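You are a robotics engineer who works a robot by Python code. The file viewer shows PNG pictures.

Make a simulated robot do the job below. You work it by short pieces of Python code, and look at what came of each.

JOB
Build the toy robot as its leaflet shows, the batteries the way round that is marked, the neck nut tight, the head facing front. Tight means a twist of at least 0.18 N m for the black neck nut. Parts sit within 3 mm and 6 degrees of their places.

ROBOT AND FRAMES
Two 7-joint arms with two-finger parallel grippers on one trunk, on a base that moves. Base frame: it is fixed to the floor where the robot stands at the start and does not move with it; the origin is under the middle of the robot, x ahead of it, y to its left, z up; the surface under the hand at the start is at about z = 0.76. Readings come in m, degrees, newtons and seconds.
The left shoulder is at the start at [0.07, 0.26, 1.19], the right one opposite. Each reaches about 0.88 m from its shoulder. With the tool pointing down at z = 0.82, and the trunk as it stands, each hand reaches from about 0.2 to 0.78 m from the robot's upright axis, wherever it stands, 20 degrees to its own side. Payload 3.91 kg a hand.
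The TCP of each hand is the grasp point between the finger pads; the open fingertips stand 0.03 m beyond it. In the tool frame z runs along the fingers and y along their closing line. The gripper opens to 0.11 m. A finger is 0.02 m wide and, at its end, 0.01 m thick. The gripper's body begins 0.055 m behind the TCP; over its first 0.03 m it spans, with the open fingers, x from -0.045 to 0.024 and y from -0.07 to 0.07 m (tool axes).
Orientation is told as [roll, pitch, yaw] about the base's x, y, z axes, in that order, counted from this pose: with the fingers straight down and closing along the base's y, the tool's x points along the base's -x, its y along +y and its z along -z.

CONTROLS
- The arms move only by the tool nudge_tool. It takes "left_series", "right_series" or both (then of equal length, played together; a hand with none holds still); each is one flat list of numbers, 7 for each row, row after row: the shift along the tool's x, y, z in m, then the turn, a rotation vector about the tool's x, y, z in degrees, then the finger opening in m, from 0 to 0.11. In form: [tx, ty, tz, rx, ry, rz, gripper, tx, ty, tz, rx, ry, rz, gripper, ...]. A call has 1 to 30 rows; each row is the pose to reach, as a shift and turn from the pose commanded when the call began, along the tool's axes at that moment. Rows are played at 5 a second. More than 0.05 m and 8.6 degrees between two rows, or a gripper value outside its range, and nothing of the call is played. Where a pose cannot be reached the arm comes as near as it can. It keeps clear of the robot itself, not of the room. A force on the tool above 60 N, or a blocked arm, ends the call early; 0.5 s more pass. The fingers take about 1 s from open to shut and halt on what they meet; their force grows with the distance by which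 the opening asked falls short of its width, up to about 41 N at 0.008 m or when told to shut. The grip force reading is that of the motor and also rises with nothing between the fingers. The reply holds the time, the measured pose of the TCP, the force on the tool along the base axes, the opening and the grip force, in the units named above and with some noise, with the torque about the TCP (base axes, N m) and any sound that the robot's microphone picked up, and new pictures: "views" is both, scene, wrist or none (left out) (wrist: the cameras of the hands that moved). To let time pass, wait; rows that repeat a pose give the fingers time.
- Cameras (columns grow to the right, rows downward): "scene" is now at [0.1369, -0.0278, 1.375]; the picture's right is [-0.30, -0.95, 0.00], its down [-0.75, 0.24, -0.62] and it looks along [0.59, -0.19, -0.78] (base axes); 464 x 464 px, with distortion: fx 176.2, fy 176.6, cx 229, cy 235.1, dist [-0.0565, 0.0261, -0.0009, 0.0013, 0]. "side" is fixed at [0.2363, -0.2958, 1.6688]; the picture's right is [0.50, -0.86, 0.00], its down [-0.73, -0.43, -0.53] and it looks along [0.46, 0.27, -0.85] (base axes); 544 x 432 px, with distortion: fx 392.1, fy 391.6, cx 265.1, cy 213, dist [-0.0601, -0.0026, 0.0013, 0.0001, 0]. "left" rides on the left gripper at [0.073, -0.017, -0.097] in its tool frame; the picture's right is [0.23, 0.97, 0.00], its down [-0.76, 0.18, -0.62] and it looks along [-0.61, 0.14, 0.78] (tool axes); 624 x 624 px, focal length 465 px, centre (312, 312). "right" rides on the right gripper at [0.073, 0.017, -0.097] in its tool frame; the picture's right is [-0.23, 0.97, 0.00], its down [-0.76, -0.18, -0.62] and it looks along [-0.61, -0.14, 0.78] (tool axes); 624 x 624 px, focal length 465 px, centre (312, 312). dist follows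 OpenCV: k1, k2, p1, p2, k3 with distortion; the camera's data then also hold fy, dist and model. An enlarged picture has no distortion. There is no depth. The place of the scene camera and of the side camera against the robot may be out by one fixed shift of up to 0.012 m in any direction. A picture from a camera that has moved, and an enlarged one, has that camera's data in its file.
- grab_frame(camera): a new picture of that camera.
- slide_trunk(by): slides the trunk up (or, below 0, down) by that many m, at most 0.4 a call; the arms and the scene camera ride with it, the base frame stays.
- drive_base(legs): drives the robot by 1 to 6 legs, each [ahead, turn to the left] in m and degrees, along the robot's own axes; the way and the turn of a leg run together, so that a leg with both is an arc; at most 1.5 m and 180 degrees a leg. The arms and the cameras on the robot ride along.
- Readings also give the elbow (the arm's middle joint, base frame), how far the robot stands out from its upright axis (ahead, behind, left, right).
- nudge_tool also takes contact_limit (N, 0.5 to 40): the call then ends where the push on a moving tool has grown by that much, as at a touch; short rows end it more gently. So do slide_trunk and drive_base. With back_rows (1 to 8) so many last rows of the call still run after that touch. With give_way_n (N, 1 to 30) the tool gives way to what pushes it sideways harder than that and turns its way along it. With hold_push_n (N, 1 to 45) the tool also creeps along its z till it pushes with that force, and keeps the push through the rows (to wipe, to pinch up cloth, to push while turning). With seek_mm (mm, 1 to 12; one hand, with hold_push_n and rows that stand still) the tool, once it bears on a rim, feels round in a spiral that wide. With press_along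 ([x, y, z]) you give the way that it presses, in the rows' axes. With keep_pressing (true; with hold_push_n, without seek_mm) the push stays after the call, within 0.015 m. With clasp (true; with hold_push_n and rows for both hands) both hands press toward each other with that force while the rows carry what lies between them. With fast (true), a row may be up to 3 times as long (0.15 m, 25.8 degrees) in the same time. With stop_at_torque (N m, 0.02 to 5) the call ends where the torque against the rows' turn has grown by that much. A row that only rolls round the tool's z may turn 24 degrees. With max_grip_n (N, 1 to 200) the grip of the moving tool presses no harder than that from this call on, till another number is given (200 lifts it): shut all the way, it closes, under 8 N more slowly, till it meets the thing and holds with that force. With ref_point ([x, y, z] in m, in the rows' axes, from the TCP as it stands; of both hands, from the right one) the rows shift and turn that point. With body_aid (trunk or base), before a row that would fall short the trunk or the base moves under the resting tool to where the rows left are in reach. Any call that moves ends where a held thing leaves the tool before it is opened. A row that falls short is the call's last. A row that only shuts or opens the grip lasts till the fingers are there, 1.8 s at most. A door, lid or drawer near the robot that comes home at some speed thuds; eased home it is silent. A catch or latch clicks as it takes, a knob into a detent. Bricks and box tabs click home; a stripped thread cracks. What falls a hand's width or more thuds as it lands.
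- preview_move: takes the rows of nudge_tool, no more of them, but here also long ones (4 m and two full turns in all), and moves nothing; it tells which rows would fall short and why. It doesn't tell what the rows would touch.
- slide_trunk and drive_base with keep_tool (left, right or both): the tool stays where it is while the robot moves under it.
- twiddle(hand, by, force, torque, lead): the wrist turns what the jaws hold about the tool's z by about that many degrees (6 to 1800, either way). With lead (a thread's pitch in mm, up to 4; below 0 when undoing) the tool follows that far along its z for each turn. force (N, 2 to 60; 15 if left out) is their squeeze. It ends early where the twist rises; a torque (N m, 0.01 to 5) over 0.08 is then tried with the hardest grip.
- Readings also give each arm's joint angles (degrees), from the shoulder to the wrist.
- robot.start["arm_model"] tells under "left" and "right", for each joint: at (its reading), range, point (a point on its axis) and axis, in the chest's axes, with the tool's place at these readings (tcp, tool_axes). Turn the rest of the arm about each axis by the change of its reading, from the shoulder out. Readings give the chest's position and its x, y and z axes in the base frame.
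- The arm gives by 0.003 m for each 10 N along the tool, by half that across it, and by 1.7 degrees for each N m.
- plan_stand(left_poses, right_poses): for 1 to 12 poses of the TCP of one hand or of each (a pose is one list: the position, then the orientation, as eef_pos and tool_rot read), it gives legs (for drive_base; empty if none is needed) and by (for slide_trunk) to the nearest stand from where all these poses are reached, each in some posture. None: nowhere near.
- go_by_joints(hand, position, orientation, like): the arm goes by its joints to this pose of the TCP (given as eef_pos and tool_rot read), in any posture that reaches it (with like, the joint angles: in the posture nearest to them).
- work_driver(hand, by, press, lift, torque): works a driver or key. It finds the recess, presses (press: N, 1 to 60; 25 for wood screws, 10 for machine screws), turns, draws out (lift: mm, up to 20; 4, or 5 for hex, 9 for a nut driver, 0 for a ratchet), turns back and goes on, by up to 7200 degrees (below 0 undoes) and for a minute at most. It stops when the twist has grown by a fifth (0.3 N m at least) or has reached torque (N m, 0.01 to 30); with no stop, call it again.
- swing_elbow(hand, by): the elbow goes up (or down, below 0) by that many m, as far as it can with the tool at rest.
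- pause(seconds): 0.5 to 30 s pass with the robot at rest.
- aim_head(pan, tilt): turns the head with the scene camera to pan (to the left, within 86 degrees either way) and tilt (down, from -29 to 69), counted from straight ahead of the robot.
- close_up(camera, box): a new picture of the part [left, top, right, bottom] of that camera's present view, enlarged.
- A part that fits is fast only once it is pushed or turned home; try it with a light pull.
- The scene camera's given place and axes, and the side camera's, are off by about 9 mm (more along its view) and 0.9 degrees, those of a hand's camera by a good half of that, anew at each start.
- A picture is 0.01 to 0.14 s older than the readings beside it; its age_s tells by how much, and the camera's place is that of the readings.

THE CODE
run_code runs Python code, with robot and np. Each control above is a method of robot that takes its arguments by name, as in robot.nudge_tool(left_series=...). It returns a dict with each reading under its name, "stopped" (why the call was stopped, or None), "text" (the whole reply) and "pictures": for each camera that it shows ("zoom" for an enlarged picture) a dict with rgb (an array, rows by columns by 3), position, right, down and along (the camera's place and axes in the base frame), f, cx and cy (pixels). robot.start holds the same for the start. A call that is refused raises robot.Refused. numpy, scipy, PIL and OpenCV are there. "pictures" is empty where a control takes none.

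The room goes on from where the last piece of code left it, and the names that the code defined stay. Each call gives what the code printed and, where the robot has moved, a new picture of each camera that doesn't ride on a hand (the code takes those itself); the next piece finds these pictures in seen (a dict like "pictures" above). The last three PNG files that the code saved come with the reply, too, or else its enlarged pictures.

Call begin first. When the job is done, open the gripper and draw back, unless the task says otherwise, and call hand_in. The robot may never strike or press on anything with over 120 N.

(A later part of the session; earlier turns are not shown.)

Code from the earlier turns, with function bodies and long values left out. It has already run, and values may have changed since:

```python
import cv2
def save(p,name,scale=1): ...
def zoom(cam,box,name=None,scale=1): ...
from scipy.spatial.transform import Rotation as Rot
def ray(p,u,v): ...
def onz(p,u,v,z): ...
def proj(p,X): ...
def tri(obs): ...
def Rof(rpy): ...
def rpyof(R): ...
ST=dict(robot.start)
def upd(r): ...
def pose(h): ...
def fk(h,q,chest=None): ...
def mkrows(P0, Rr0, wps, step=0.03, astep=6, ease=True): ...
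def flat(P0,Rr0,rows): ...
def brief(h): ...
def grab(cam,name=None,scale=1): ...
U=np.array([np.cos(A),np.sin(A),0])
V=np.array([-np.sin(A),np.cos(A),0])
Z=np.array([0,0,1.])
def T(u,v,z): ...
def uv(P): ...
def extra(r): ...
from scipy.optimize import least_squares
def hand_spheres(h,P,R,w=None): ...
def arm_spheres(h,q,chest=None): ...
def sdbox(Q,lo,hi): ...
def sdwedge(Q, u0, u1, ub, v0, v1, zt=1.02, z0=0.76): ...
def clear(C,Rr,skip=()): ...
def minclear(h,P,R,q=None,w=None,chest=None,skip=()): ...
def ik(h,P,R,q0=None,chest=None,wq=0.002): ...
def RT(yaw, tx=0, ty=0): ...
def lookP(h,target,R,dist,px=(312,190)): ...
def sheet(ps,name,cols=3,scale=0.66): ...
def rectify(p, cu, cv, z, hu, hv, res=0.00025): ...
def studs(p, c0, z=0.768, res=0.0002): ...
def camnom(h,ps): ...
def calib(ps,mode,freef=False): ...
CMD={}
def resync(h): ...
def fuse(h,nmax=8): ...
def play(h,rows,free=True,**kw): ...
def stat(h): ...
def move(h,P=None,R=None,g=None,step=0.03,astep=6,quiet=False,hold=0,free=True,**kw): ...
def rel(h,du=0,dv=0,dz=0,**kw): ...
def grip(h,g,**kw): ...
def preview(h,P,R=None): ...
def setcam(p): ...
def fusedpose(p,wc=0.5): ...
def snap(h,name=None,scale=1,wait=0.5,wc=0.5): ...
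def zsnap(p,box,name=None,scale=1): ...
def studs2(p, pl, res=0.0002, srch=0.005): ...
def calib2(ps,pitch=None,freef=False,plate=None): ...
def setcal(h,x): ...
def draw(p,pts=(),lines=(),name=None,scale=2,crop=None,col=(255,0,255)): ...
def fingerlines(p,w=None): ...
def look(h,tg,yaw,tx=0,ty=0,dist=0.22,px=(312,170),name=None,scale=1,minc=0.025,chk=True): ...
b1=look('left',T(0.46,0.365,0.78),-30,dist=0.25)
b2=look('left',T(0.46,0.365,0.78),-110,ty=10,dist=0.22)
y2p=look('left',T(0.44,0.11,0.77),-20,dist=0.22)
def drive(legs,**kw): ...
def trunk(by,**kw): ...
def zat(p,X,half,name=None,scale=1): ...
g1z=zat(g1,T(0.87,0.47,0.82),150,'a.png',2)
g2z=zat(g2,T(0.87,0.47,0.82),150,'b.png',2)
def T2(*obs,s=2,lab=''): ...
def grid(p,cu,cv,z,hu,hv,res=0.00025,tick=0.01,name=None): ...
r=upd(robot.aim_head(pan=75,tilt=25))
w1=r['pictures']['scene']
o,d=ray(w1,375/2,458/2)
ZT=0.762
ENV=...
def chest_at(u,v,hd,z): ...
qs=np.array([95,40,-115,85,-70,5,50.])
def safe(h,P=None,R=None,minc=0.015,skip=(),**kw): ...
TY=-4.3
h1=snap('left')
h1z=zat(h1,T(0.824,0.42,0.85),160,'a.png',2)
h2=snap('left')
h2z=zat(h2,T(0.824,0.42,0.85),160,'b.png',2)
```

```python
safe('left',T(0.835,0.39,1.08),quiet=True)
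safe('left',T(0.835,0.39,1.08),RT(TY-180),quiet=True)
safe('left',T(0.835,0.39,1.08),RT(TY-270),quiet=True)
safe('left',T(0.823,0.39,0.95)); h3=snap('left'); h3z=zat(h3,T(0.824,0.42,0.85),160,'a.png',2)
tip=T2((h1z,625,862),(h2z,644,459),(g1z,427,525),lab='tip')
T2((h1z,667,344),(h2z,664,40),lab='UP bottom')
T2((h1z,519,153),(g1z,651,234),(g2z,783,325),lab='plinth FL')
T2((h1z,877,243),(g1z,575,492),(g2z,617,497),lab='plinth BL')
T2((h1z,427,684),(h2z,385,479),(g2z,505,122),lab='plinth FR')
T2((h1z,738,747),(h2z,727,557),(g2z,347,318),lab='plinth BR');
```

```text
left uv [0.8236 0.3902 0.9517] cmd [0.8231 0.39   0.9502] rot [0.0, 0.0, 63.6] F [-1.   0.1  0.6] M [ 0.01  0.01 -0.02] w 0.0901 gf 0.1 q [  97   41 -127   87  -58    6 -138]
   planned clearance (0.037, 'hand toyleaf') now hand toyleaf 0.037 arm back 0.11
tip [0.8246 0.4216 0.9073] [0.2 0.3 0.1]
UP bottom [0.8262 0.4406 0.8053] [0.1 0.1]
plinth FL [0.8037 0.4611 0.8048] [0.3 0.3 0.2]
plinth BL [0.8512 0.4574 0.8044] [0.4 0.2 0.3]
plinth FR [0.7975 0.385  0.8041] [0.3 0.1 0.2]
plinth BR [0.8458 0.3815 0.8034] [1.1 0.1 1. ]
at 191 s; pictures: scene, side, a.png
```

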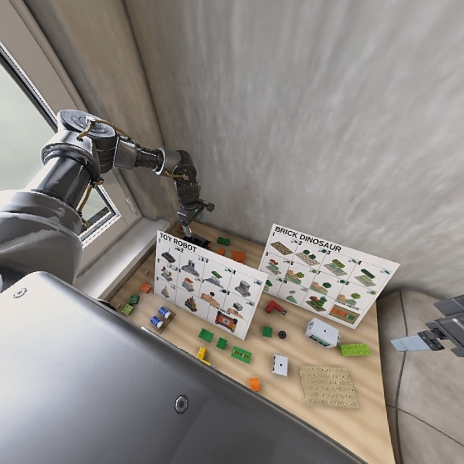

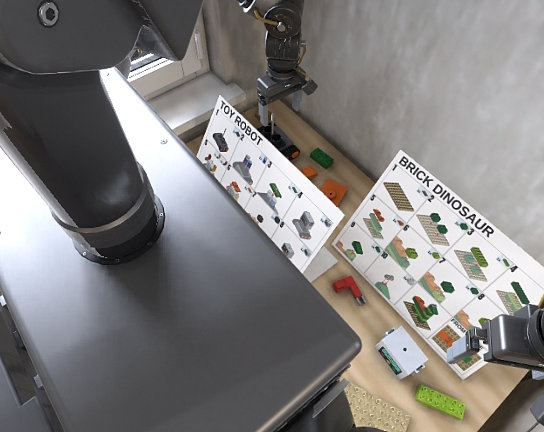

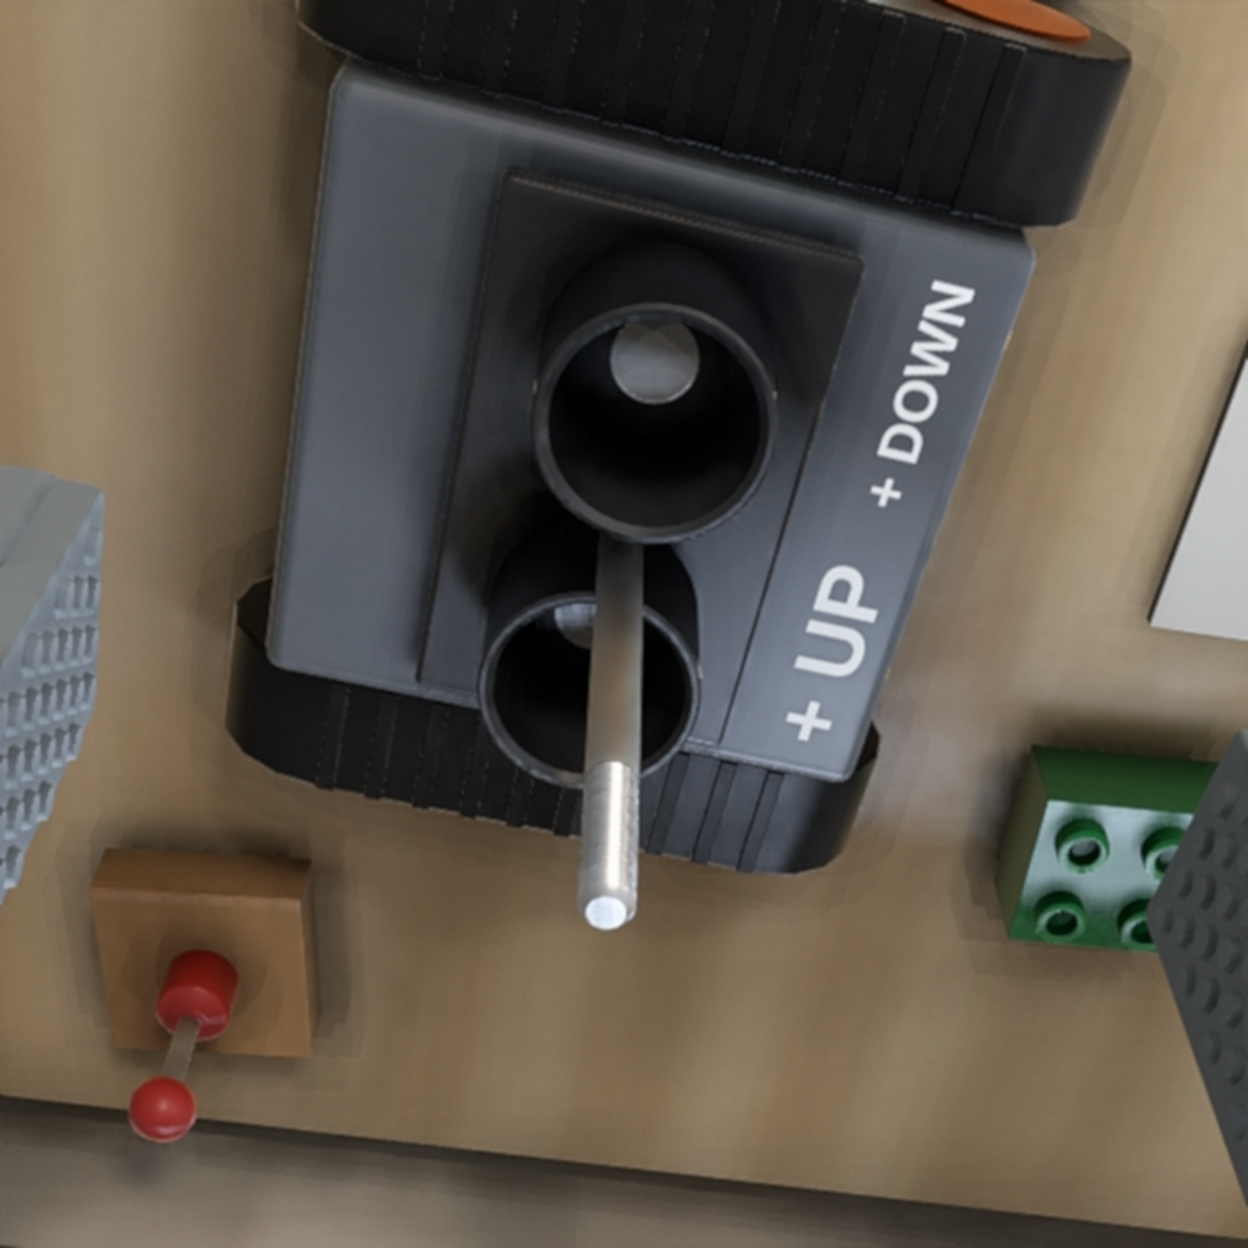

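```python
tip=T2((h1z,625,862),(h2z,644,459),(h3z,606,912),lab='tip')
T2((h1z,627,722),(h3z,610,763),lab='thread start (near edges)')
ant=T2((g1z,961,749),(h3z,162,1109),lab='ant ball')
T2((g1z,934,692),(h3z,191,1018),lab='ant collar top')
T2((g1z,848,580),(h3z,299,897),lab='block corner')
T2((h1z,519,153),(h3z,718,745),lab='FL');T2((h1z,877,243),(h3z,419,678),lab='BL');T2((h1z,427,684),(h3z,863,263),lab='FR');T2((h1z,738,747),(h3z,509,176),lab='BR')
def circ(c,r,n=48,ax=None):
    t=np.linspace(0,2*np.pi,n+1)
    if ax is None: a,b=U,V
    else: a=np.cross(ax,[0.3,0.5,0.8]);a/=np.linalg.norm(a);b=np.cross(ax,a)
    return np.array(c)+r*(np.outer(np.cos(t),a)+np.outer(np.sin(t),b))
TOY={'c':T(0.8246,0.4214,0),'yaw':-4.5}
def toy(a,b,z):
    # a: backward (about +u), b: about +v
    y=np.radians(TOY['yaw']); return TOY['c']+T(a*np.cos(y)-b*np.sin(y),a*np.sin(y)+b*np.cos(y),z)
def toymodel():
    L=[circ(toy(0,s*0.019,0.830),r) for s in(-1,1) for r in(0.0138,0.0157)]
    L.append([toy(a*0.024,b*0.038,0.8045) for a,b in[(1,1),(1,-1),(-1,-1),(-1,1),(1,1)]]); L.append(circ(toy(0,0,0.9075),0.002))
    return L
draw(h1z,lines=toymodel(),name='a.png',scale=3,crop=(180,50,480,460));draw(h3z,lines=toymodel(),name='b.png',scale=3,crop=(180,60,480,480));
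```

```text
tip [0.8246 0.4217 0.9074] [0.2 0.2 0.1]
thread start (near edges) [0.8247 0.422  0.8792] [0.1 0.1]
ant ball [0.8896 0.5468 0.813 ] [0.2 0.2]
ant collar top [0.8894 0.5472 0.7868] [0.6 0.6]
block corner [0.8719 0.5249 0.7745] [0.3 0.3]
FL [0.804  0.4611 0.8063] [0.1 0.1]
BL [0.8513 0.4573 0.805 ] [0.2 0.2]
FR [0.7979 0.3859 0.8062] [0. 0.]
BR [0.8458 0.3824 0.806 ] [0.8 0.8]
at 191 s; pictures: a.png, b.png
```

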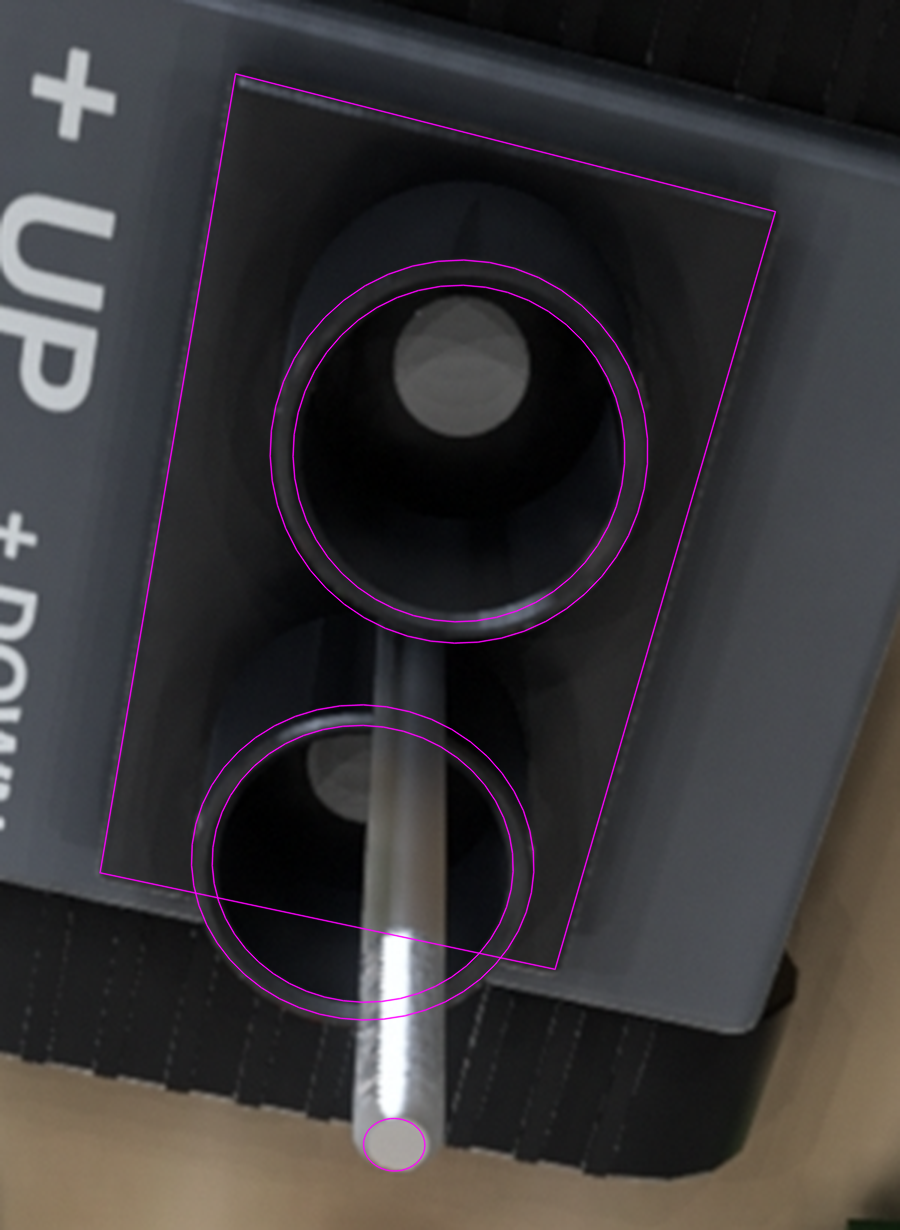

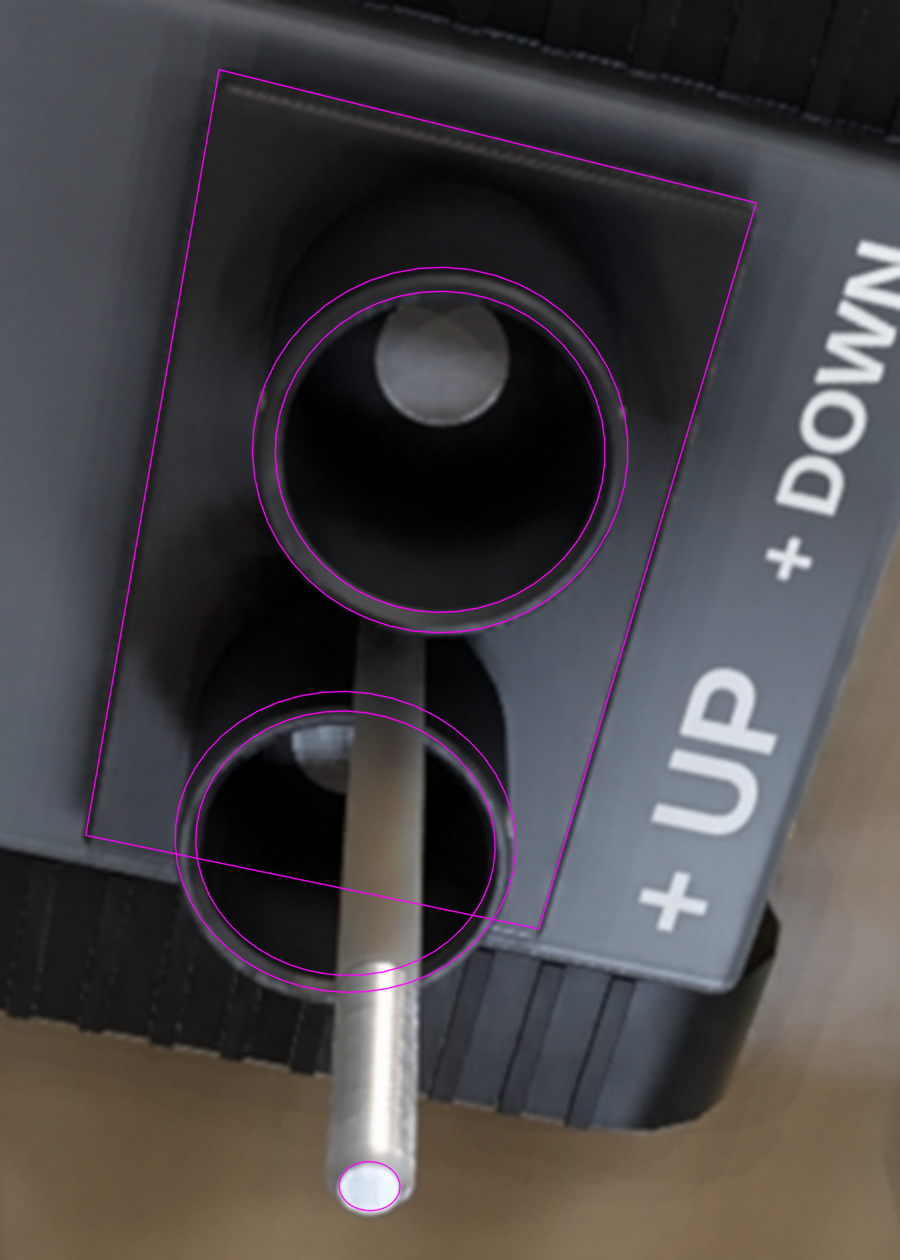

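```python
TOY={'c':T(0.8246,0.4216,0),'yaw':-4.5}; CUP=0.0195
safe('left',T(0.835,0.39,1.09),quiet=True)
safe('left',T(0.835,0.39,1.09),RT(-170),quiet=True)
safe('left',T(0.72,0.22,1.12),RT(-90),quiet=True)
def Rax(z,y):
    z=np.array(z,float);z/=np.linalg.norm(z);y=np.array(y,float);y-=z*(y@z);y/=np.linalg.norm(y);return np.array([np.cross(y,z),y,z]).T
def dirv(deg): return T(np.cos(np.radians(deg)),np.sin(np.radians(deg)),0)
def rep(h,P,R,q0,ch=None,w=0.04):
    q,e1,e2=ik(h,P,R,q0,ch); return f"{h[0]} e{e1:.1f} {q.round().astype(int)} {minclear(h,P,R,q,w,ch)}"
for bu,bv,hd,cz in [(0.05,0,30,1.22),(0.05,0,45,1.22),(0.12,0,40,1.22),(0.12,0,40,1.30),(0.16,0,35,1.30)]:
    ch=chest_at(bu,bv,hd,cz); print(bu,bv,hd,cz)
    for yaw,q7 in((82,100),(262,-80)):
        print('   pick',rep('right',T(0.487,0.35,0.798),RT(yaw),[80,10,-120,70,-60,0,q7],ch))
    # hand-over: battery axis tilted by 45 deg toward the robot's left
    c=T(bu,bv,0)+dirv(hd)*0.40+Z*0.93; lf=dirv(hd+90); fw=dirv(hd)
    for tl in(45,30):
        a=lf*np.sin(np.radians(tl))+Z*np.cos(np.radians(tl)); zA=lf*np.cos(np.radians(tl))-Z*np.sin(np.radians(tl))
        print('   over',tl,rep('right',c-zA*0.022,Rax(zA,-fw),[60,30,-90,100,-30,0,60],ch),'|',rep('right',c-zA*0.022,Rax(zA,fw),[60,30,-90,100,-30,0,-100],ch),'|',rep('left',c+a*0.05,Rax(-a,fw),[80,20,-110,100,-50,0,60],ch))
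```

```text
0.05 0 30 1.22
   pick r e3.5 [  77  -22 -110   35  -70    5   98] hand table 0.006 arm toyleaf 0.12
   pick r e3.4 [  77  -22 -110   35  -70    5  -82] hand table 0.006 arm toyleaf 0.12
   over 45 r e0.0 [ 76  33 -90 125 -44 -12  81] hand toyleaf 0.153 arm toyleaf 0.159 | r e0.0 [ 76  33 -91 125 -44 -12 -99] hand toyleaf 0.139 arm toyleaf 0.16 | l e0.0 [ 84  36 -98 128 -38  -9  84] hand table 0.177 arm wall 0.029
   over 30 r e0.0 [ 64  40 -86 123 -30  -6  66] hand toyleaf 0.13 arm toyleaf 0.131 | r e0.0 [  65   40  -88  123  -29   -6 -114] hand toyleaf 0.121 arm toyleaf 0.131 | l e0.0 [  94   24 -100  126  -52   -7   99] hand table 0.182 arm wall 0.071
0.05 0 45 1.22
   pick r e0.0 [  82    2 -112   68  -67    1  120] hand table 0.006 arm toyleaf 0.119
   pick r e0.0 [  82    2 -112   68  -67    1  -60] hand table 0.006 arm toyleaf 0.119
   over 45 r e0.0 [ 76  33 -90 125 -44 -12  81] hand table 0.159 arm toyleaf 0.08 | r e0.0 [ 76  33 -91 125 -44 -12 -99] hand table 0.159 arm toyleaf 0.082 | l e0.0 [ 84  36 -98 128 -38  -9  84] hand sill 0.181 arm wall 0.02
   over 30 r e0.0 [ 64  40 -86 123 -30  -6  66] hand table 0.136 arm toyleaf 0.082 | r e0.0 [  65   40  -88  123  -29   -6 -114] hand table 0.159 arm toyleaf 0.082 | l e0.0 [  94   24 -100  126  -52   -7   99] hand table 0.186 arm wall 0.044
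0.12 0 40 1.22
   pick r e0.0 [  81   -9 -111   67  -69   -1  126] hand table 0.006 arm toyleaf 0.119
   pick r e0.0 [  81   -9 -111   67  -69   -1  -54] hand table 0.006 arm toyleaf 0.119
   over 45 r e0.0 [ 76  33 -90 125 -44 -12  81] hand toyleaf 0.11 arm toyleaf 0.075 | r e0.0 [ 76  33 -91 125 -44 -12 -99] hand toyleaf 0.109 arm toyleaf 0.076 | l e0.0 [ 84  36 -98 128 -38  -9  84] hand table 0.177 arm wall 0.018
   over 30 r e0.0 [ 64  40 -86 123 -30  -6  66] hand toyleaf 0.086 arm toyleaf 0.052 | r e0.0 [  65   40  -88  123  -29   -6 -114] hand toyleaf 0.086 arm toyleaf 0.052 | l e0.0 [  94   24 -100  126  -52   -7   99] hand toyleaf 0.181 arm wall 0.049
0.12 0 40 1.3
   pick r e0.0 [  72  -12 -116   54  -62   -2  117] hand table 0.006 arm toyleaf 0.119
   pick r e0.0 [  72  -12 -116   54  -62   -2  -63] hand table 0.006 arm toyleaf 0.119
   over 45 r e0.0 [ 65  32 -93 117 -39 -14  68] hand toyleaf 0.11 arm toyleaf 0.092 | r e0.0 [  67   32  -95  117  -37  -14 -112] hand toyleaf 0.109 arm toyleaf 0.094 | l e0.0 [  74   35 -101  121  -33  -12   71] hand table 0.177 arm wall 0.028
   over 30 r e0.0 [ 56  38 -90 114 -24  -3  53] hand toyleaf 0.086 arm toyleaf 0.066 | r e0.0 [  57   38  -92  114  -23   -3 -126] hand toyleaf 0.086 arm toyleaf 0.066 | l e0.0 [  83   24 -103  121  -48  -15   89] hand toyleaf 0.181 arm wall 0.051
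0.16 0 35 1.3
   pick r e0.0 [  70  -22 -117   47  -64   -2  116] hand table 0.006 arm toyleaf 0.119
   pick r e0.0 [  70  -22 -117   47  -64   -1  -63] hand table 0.006 arm toyleaf 0.119
   over 45 r e0.0 [ 65  32 -93 117 -39 -14  68] hand toyleaf 0.068 arm toyleaf 0.08 | r e0.0 [  67   32  -95  117  -37  -14 -112] hand toyleaf 0.06 arm toyleaf 0.082 | l e0.0 [  74   35 -101  121  -33  -12   71] hand toyleaf 0.129 arm wall 0.03
   over 30 r e0.0 [ 56  38 -90 114 -24  -3  53] hand toyleaf 0.044 arm toyleaf 0.038 | r e0.0 [  57   38  -92  114  -23   -3 -126] hand toyleaf 0.039 arm toyleaf 0.038 | l e0.0 [  83   24 -103  121  -48  -15   89] hand toyleaf 0.128 arm handle 0.026
at 200 s; pictures: scene, side
```

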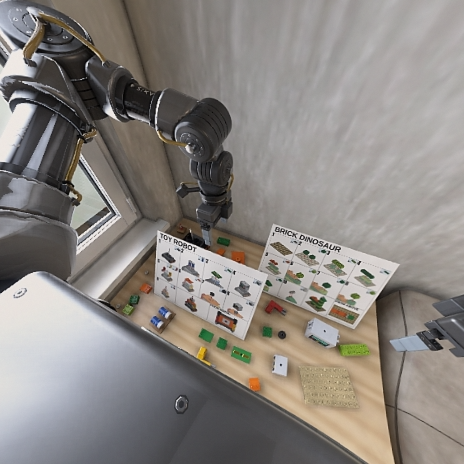

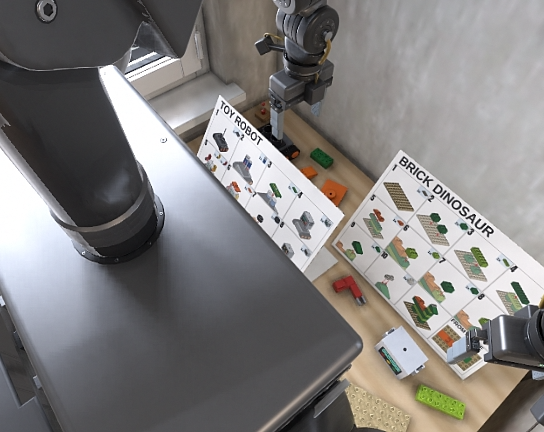

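```python
def base():
    x,y,hd=ST['robot x, y, heading']; b=uv([x,y,0]); return b[0],b[1],hd+22
def RB(f,l,z):
    bu,bv,hd=base(); return T(bu,bv,z)+dirv(hd)*f+dirv(hd+90)*l
def drive_check(legs):
    bu,bv,hd=base(); cz=ST['chest position'][2]; worst={}
    for a,t in legs:
        n=max(2,int(abs(a)/0.02+abs(t)/3))
        for i in range(n):
            hd+=t/n/2; bu+=a/n*np.cos(np.radians(hd)); bv+=a/n*np.sin(np.radians(hd)); hd+=t/n/2
            ch=chest_at(bu,bv,hd,cz)
            for h in('left','right'):
                q=ST[h+'_joint angles']; P,R,_,_=fk(h,q,ch)
                for lab,c in (('hand',clear(*hand_spheres(h,P,R))),('arm',clear(*arm_spheres(h,q,ch)))):
                    k=min(c,key=c.get)
                    if c[k]<worst.get(h+lab,(9,))[0]: worst[h+lab]=(c[k],k)
    print(worst,'->',round(bu,3),round(bv,3),round(hd,1)); return min(v[0] for v in worst.values())
def sdrive(legs,minc=0.035):
    if drive_check(legs)<minc: raise Exception('drive not safe')
    return drive(legs)
safe('left',RB(0.42,0.10,1.16),RT(-90),quiet=True)
safe('right',RB(0.40,-0.25,1.12),RT(40),g=0.06,quiet=True)
sdrive([[-0.20,0]])
drive_check([[0,45]]);drive_check([[0,20],[-0.1,0],[0,-40],[0.1,0],[0,70]])
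print(stat('left'),ST['stands out'])
```

```text
{'lefthand': (0.105, 'toyleaf'), 'leftarm': (0.244, 'wall'), 'righthand': (0.227, 'dinoleaf'), 'rightarm': (0.279, 'back')} -> 0.078 0.0 0.1
None  base uv [0.0833 0.0021] head 0.5
{'lefthand': (0.193, 'toyleaf'), 'leftarm': (0.1, 'wall'), 'righthand': (0.135, 'toyleaf'), 'rightarm': (0.248, 'back')} -> 0.083 0.002 45.5
{'lefthand': (0.184, 'toyleaf'), 'leftarm': (0.144, 'handle'), 'righthand': (0.139, 'toyleaf'), 'rightarm': (0.242, 'back')} -> 0.084 -0.066 50.5
left uv [0.5017 0.0995 1.1591] cmd [0.5017 0.0995 1.1591] rot [0.0, 0.0, -112.0] F [0.6 0.2 0.6] M [-0.01  0.03 -0.01] w 0.0901 gf 0.0 q [ 118   15 -105  122  -69   19  106] [0.48, 0.284, 0.399, 0.552]
at 205 s; pictures: scene, side
```

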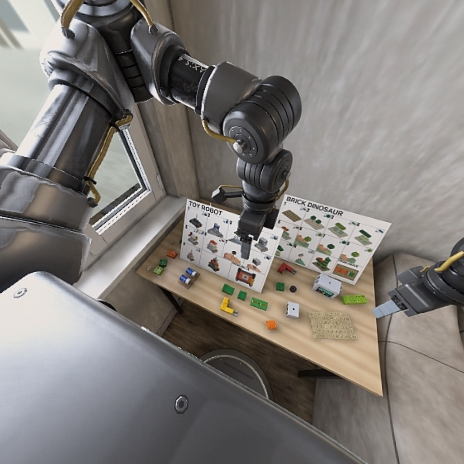

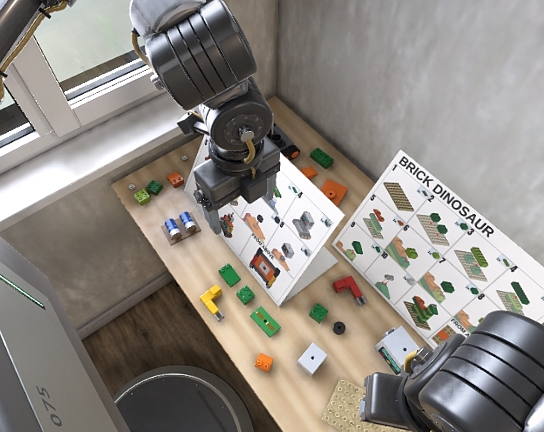

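```python
safe('left',RB(0.33,0.24,1.14),RT(-80),quiet=True)
sdrive([[0,45]])
trunk(-0.07)
upd(robot.aim_head(pan=-10,tilt=55))
safe('right',T(0.45,0.20,1.0),RT(82),quiet=True)
safe('right',T(0.46,0.32,0.89),RT(82)); k1=snap('right'); k1z=zat(k1,T(0.466,0.35,0.778),130,'a.png',2)
```

```text
Traceback (most recent call last):
  File "code35", line 2, in <module>
    safe('left',RB(0.33,0.24,1.14),RT(-80),quiet=True)
    ~~~~^^^^^^^^^^^^^^^^^^^^^^^^^^^^^^^^^^^^^^^^^^^^^^
  File "code30", line 13, in safe
    if worst[0]<minc or 'every row' not in t: raise Exception(f'NOT SAFE {worst} {t}')
                                              ^^^^^^^^^^^^^^^^^^^^^^^^^^^^^^^^^^^^^^^^
Exception: NOT SAFE (0.175, 'arm handle') left hand would fall short: row 4 (row 4: joint 3, 4 at its end (1 is at the shoulder); short by 0.031 m and 3.0 degrees; the last pose is in reach with the trunk moved by -0.1 m; with body_aid the robot looks for a place from which the rows are in reach)
at 205 s; pictures: scene, side
```

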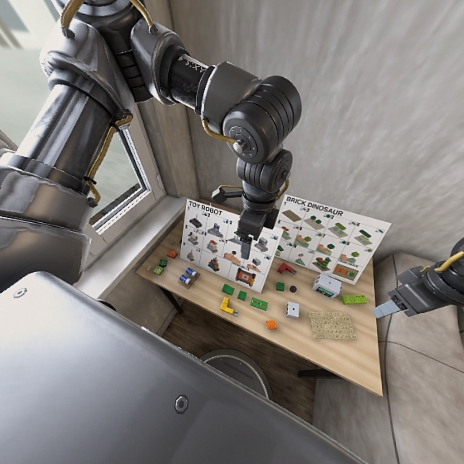

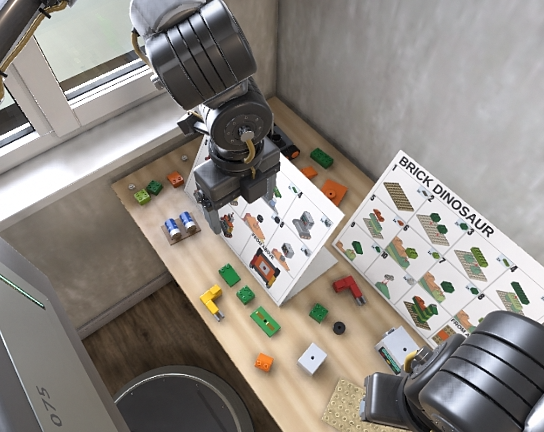

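```python
safe('left',RB(0.37,0.23,1.06),RT(-80),quiet=True)
print(stat('left'),ST['stands out'])
sdrive([[0,45]])
trunk(-0.07)
upd(robot.aim_head(pan=-10,tilt=55))
safe('right',T(0.46,0.20,1.0),RT(82),quiet=True)
safe('right',T(0.46,0.32,0.89),RT(82)); k1=snap('right'); k1z=zat(k1,T(0.466,0.35,0.778),130,'a.png',2)
```

```text
left uv [0.4479 0.2361 1.0608] cmd [0.4496 0.2357 1.0604] rot [0.1, -0.3, -102.1] F [ 1.2 -0.1 -0.1] M [-0.02 -0.02  0.  ] w 0.0901 gf 0.0 q [ 108   35 -115  140  -70   -2  111] [0.453, 0.284, 0.527, 0.553]
{'lefthand': (0.176, 'handle'), 'leftarm': (0.024, 'wall'), 'righthand': (0.135, 'toyleaf'), 'rightarm': (0.248, 'back')} -> 0.083 0.002 45.5
Traceback (most recent call last):
  File "code36", line 4, in <module>
    sdrive([[0,45]])
    ~~~~~~^^^^^^^^^^
  File "code34", line 20, in sdrive
    if drive_check(legs)<minc: raise Exception('drive not safe')
                               ^^^^^^^^^^^^^^^^^^^^^^^^^^^^^^^^^
Exception: drive not safe
at 207 s; pictures: scene, side
```

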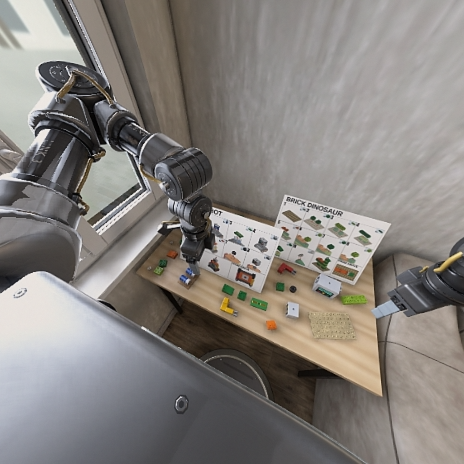

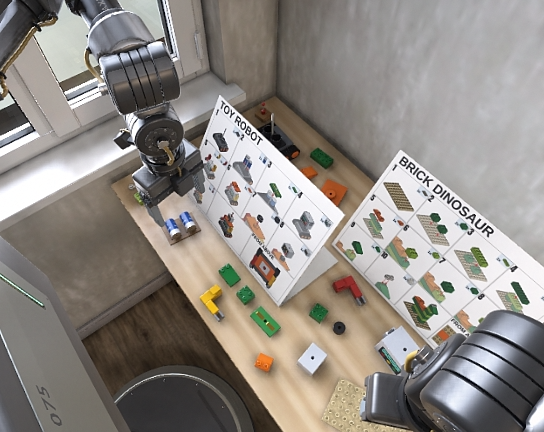

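```python
def swing(h,by):
    r=upd(robot.swing_elbow(hand=h,by=by)); print(r['stopped'],extra(r),ST[h+'_joint angles'],uv(ST[h+'_elbow']),ST['stands out']); fuse(h); return r
safe('left',RB(0.37,0.17,1.04),RT(-80),quiet=True)
print(uv(ST['left_elbow']))
swing('left',0.08)
drive_check([[0,45]])
```

```text
[0.4998 0.3863 1.3906]
None  [117.6, 14.2, -135.6, 135.4, -44.7, -4.7, 117.8] [0.4876 0.3355 1.4765] [0.479, 0.284, 0.411, 0.553]
{'lefthand': (0.171, 'toyleaf'), 'leftarm': (0.093, 'wall'), 'righthand': (0.135, 'toyleaf'), 'rightarm': (0.248, 'back')} -> 0.083 0.002 45.5
at 209 s; pictures: scene, side
```

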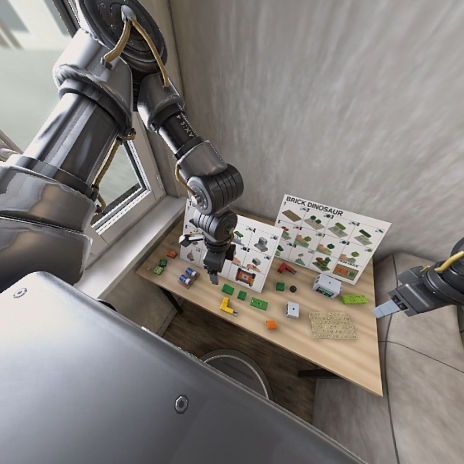

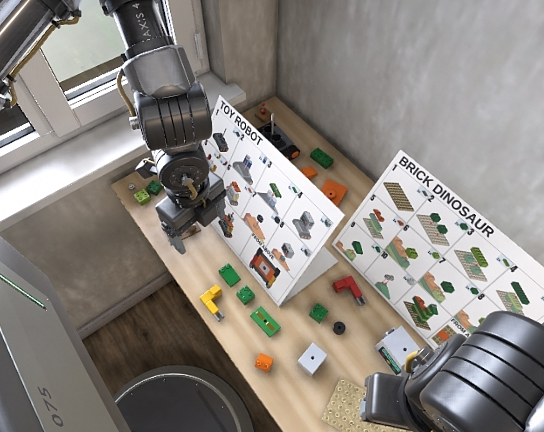

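```python
sdrive([[0,45]])
trunk(-0.07)
upd(robot.aim_head(pan=-10,tilt=55))
safe('right',T(0.46,0.20,1.0),RT(82),quiet=True)
safe('right',T(0.46,0.32,0.89),RT(82)); k1=snap('right'); k1z=zat(k1,T(0.466,0.35,0.778),130,'a.png',2)
```

```text
{'lefthand': (0.171, 'toyleaf'), 'leftarm': (0.093, 'wall'), 'righthand': (0.135, 'toyleaf'), 'rightarm': (0.248, 'back')} -> 0.083 0.002 45.5
None  base uv [0.082  0.0023] head 45.3
None  [0.0762, -0.0303, 1.2534] [-0.762, 0.178]
right uv [0.4606 0.3204 0.8877] cmd [0.4602 0.3201 0.8892] rot [0.0, 0.1, 59.8] F [ 0.7 -0.6  0.4] M [ 0.03  0.01 -0.01] w 0.0599 gf 0.1 q [  94    2 -118   92  -62    3  143]
   planned clearance (0.085, 'hand toyleaf') now hand toyleaf 0.085 arm toyleaf 0.192
at 219 s; pictures: scene, side, a.png
```

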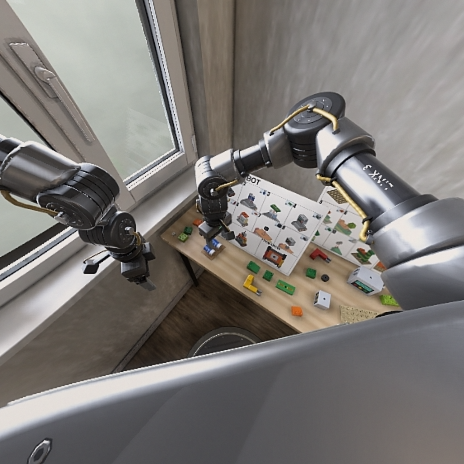

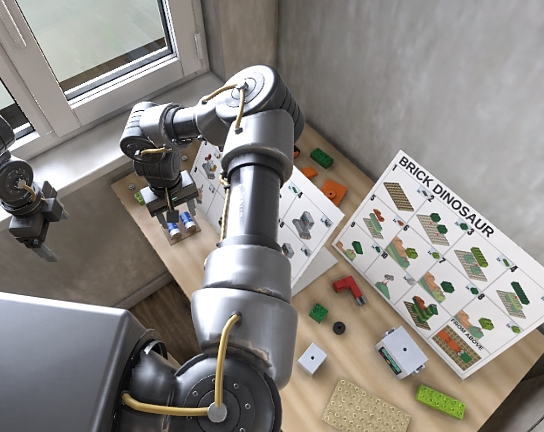

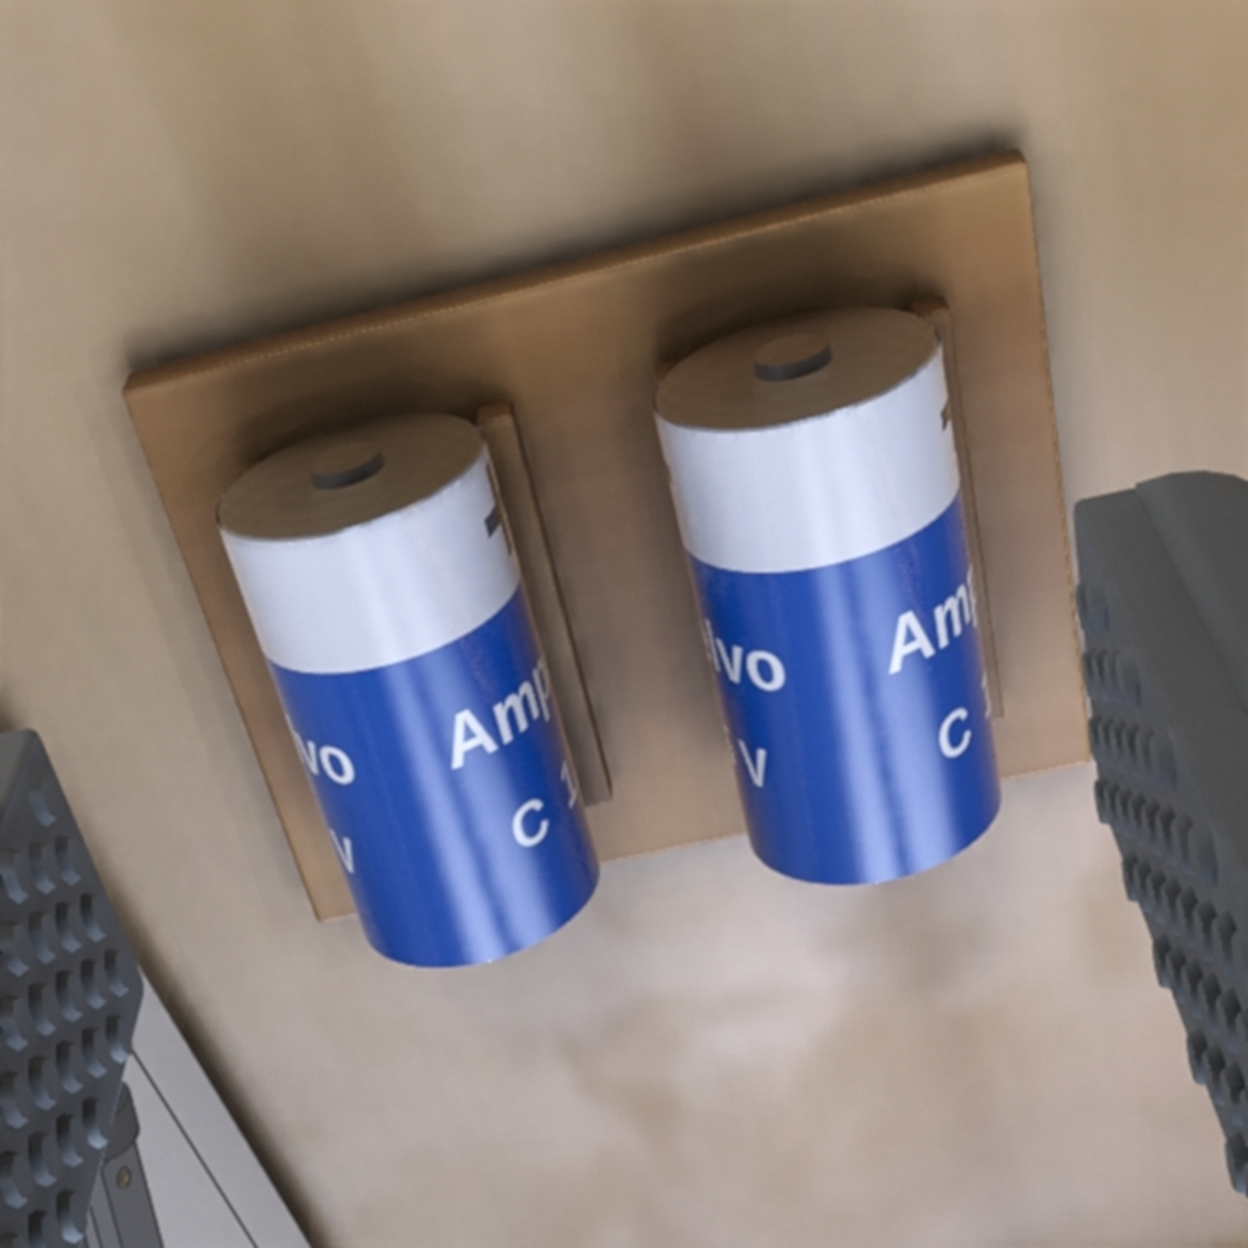

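```python
def dcurve(p,X,pts):
    a=proj(p,X); out=[]
    for q in np.atleast_2d(pts):
        A_,B_=a[:-1],a[1:]; e=B_-A_; t=np.clip(((q-A_)*e).sum(1)/np.maximum((e*e).sum(1),1e-12),0,1); D=q-A_-t[:,None]*e
        d=np.linalg.norm(D,axis=1); i=d.argmin(); out.append(d[i]*np.sign(e[i,0]*D[i,1]-e[i,1]*D[i,0]))
    return np.array(out)
def sil(p,c0,c1,r):
    # the two outline lines of a cylinder
    a=(c1-c0)/np.linalg.norm(c1-c0); o=np.array(p['position'])-c0; o=o-a*(o@a); D=np.linalg.norm(o); o/=D; n=np.cross(a,o)
    return [[c+r*(o*r/D+s*n*np.sqrt(1-(r/D)**2)) for c in(c0,c1)] for s in(-1,1)]
def cyl(p,c0,c1,r): return [circ(c0,r,ax=(c1-c0)/np.linalg.norm(c1-c0)),circ(c1,r,ax=(c1-c0)/np.linalg.norm(c1-c0))]+sil(p,c0,c1,r)
T2((k1z,1027,163),(b1,269,121,1.2),(b2,1040-749,295,1.2),lab='cradle')
T2((k1z,126,392),(b2,1236-749,295,1.2),lab='cradle')
T2((k1z,1090,760),(b1,417,98,1.2),(b2,1030-749,143,1.2),lab='cradle')
T2((k1z,317,921),(b1,434,282,1.2),(b2,1253-749,145,1.2),lab='cradle')
T2((k1z,1001,716),(b1,394,128,1.2),lab='rail')
obs={0:dict(p=[(655,405),(700,350),(790,318),(870,308),(930,322),(880,395),(790,424),(720,431),(670,424)],m=[(755,850),(800,878),(860,884),(930,868),(985,830)],m2=[(1070-749,172),(1090-749,163),(1115-749,166)],p2=[(1066-749,289),(1092-749,301),(1118-749,294)]),
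     1:dict(p=[(218,515),(260,462),(350,425),(420,413),(470,422),(440,492),(360,526),(280,540),(235,535)],m=[(375,945),(410,963),(450,966),(520,948),(580,905)],m2=[(1180-749,166),(1205-749,164),(1230-749,170)],p2=[(1170-749,293),(1196-749,301),(1220-749,294)])}
BAT=[]
for i in(0,1):
    o=obs[i]
    def f(x):
        c=T(*x[:3]);a=dirv(x[3]); P_,M_=circ(c+a*x[4]/2,0.0131,96,a),circ(c-a*x[4]/2,0.0131,96,a)
        return np.r_[dcurve(k1z,P_,np.array(o['p'])/2),dcurve(k1z,M_,np.array(o['m'])/2),dcurve(b2,M_,np.array(o['m2'])/1.2),dcurve(b2,P_,np.array(o['p2'])/1.2)]
    s=least_squares(f,[0.445+0.043*i,0.355-0.006*i,0.778,-97.8,0.049],x_scale=[1e-3,1e-3,1e-3,1,1e-3]); print(s.x,np.abs(s.fun).max()); BAT.append(s.x)
L=lambda p:sum([cyl(p,T(*x[:3])+dirv(x[3])*x[4]/2,T(*x[:3])-dirv(x[3])*x[4]/2,0.0131) for x in BAT],[])
draw(k1z,lines=L(k1z),name='a.png',scale=1.5);draw(b1,lines=L(b1),name='b.png',scale=4,crop=(200,60,400,270));
```

```text
cradle [0.4177 0.3276 0.7637] [0.5 0.4 0.7]
cradle [0.5041 0.3157 0.7643] [0.5 0.5]
cradle [0.4263 0.3898 0.7649] [0.6 0.9 1. ]
cradle [0.5126 0.3779 0.7648] [0.7 0.4 1. ]
rail [0.4344 0.3784 0.7688] [0.1 0.1]
[  0.4461   0.3557   0.7776 -97.4855   0.0472] 2.1092381653091414
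[  0.4876   0.3499   0.7778 -97.8064   0.047 ] 2.7753300284202425
at 219 s; pictures: a.png, b.png
```

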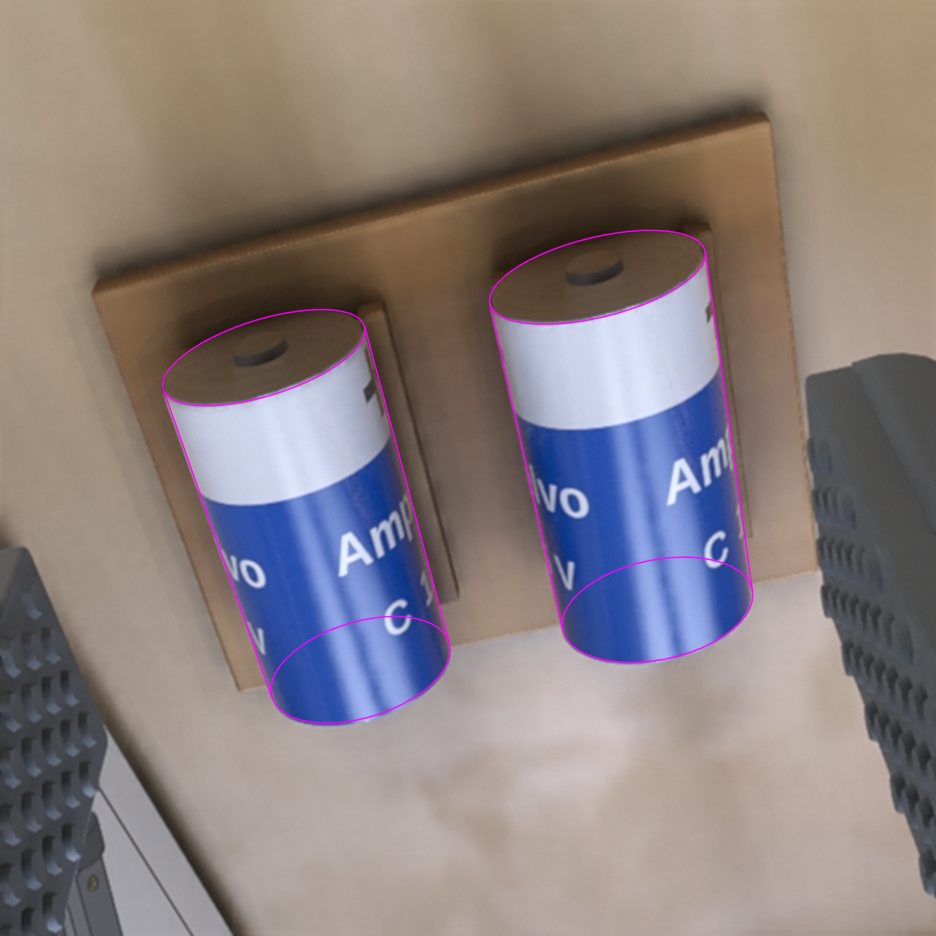

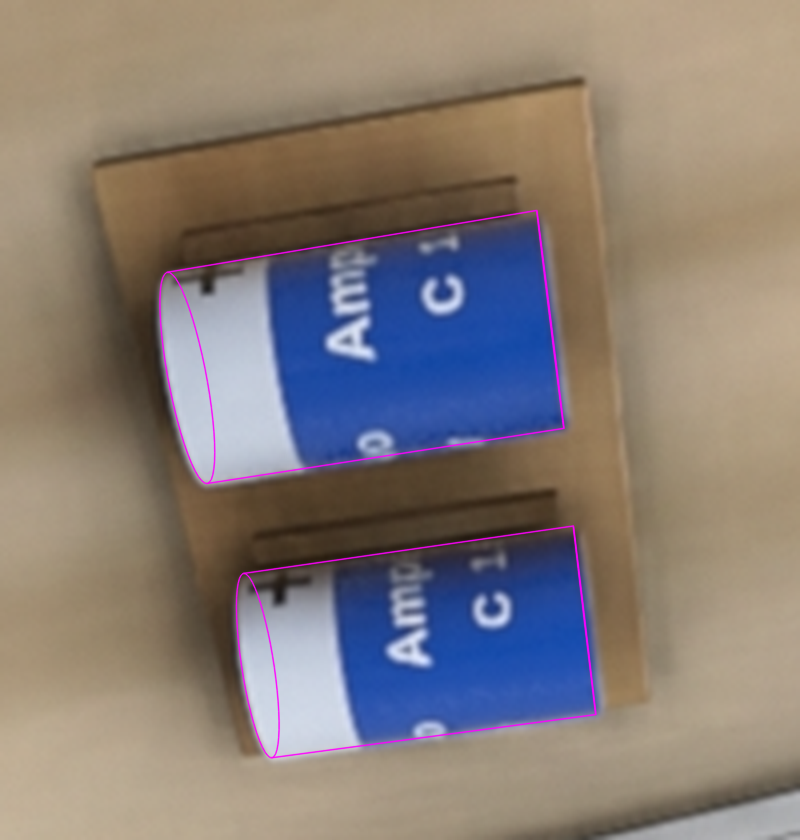

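```python
bx=BAT[0]; bc=T(*bx[:3]); ba=dirv(-97.7)   # ba points to the plus end
Pg=bc+ba*0.013; Pg[2]=0.802; Rg=RT(82.3)
safe('right',Pg+Z*0.027,Rg,g=0.031,hold=2,step=0.015)
k2=snap('right'); k2z=zat(k2,bc+Z*0.01,120)
draw(k2z,lines=L(k2z)+fingerlines(k2z),name='a.png',scale=1.6);
```

```text
right uv [0.4441 0.3427 0.8288] cmd [0.4443 0.3428 0.829 ] rot [0.0, 0.1, 60.1] F [0.5 0.3 0.8] M [-0.   -0.04  0.04] w 0.0311 gf 0.1 q [  88   -4 -122   81  -58    2  139]
   planned clearance (0.037, 'hand table') now hand table 0.037 arm toyleaf 0.172
at 221 s; pictures: scene, side, a.png
```

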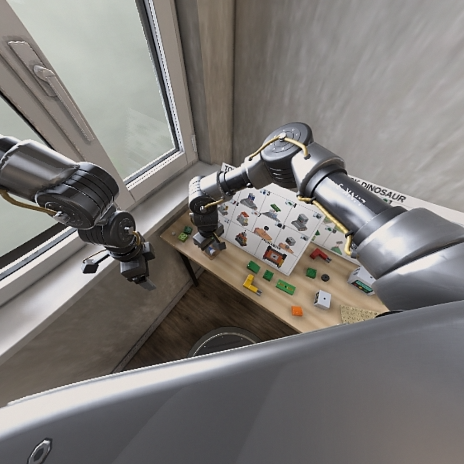

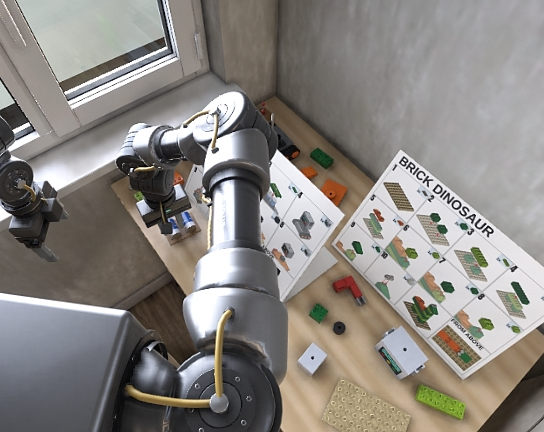

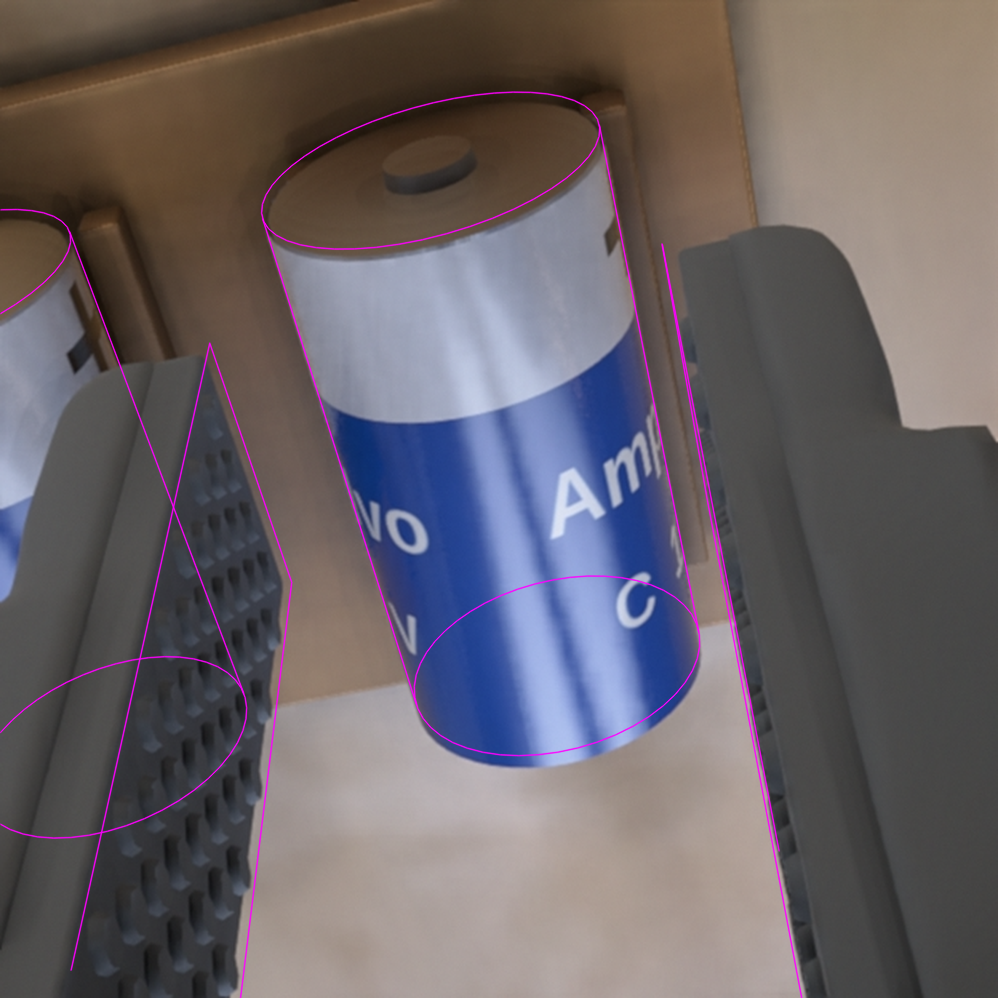

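```python
r=move('right',Pg+Z*0.0005,step=0.006,contact_limit=5)
if not r['stopped']:
    grip('right',0.0,max_grip_n=25)
    k3=snap('right'); k3z=zat(k3,bc,120,'a.png',1.5)
    print(stat('right'))
```

```text
right uv [0.4441 0.3431 0.8017] cmd [0.4443 0.3429 0.8023] rot [0.0, 0.0, 60.1] F [-0.7 -0.1 -0.6] M [ 0.01 -0.04 -0.04] w 0.0311 gf 0.1 q [  84   -4 -123   77  -57    1  137]
right uv [0.4444 0.3424 0.8027] cmd [0.4443 0.3429 0.8023] rot [0.0, 0.0, 60.1] F [ 0.9 -1.1  0.1] M [ 0.02 -0.    0.01] w 0.0251 gf 23.6 q [  84   -4 -123   77  -57    1  137]
right uv [0.4444 0.3424 0.8027] cmd [0.4443 0.3429 0.8023] rot [0.0, 0.0, 60.1] F [0.2 1.4 0.5] M [ 0.01 -0.01  0.  ] w 0.0251 gf 23.9 q [  84   -4 -123   77  -57    1  137]
at 223 s; pictures: scene, side, a.png
```

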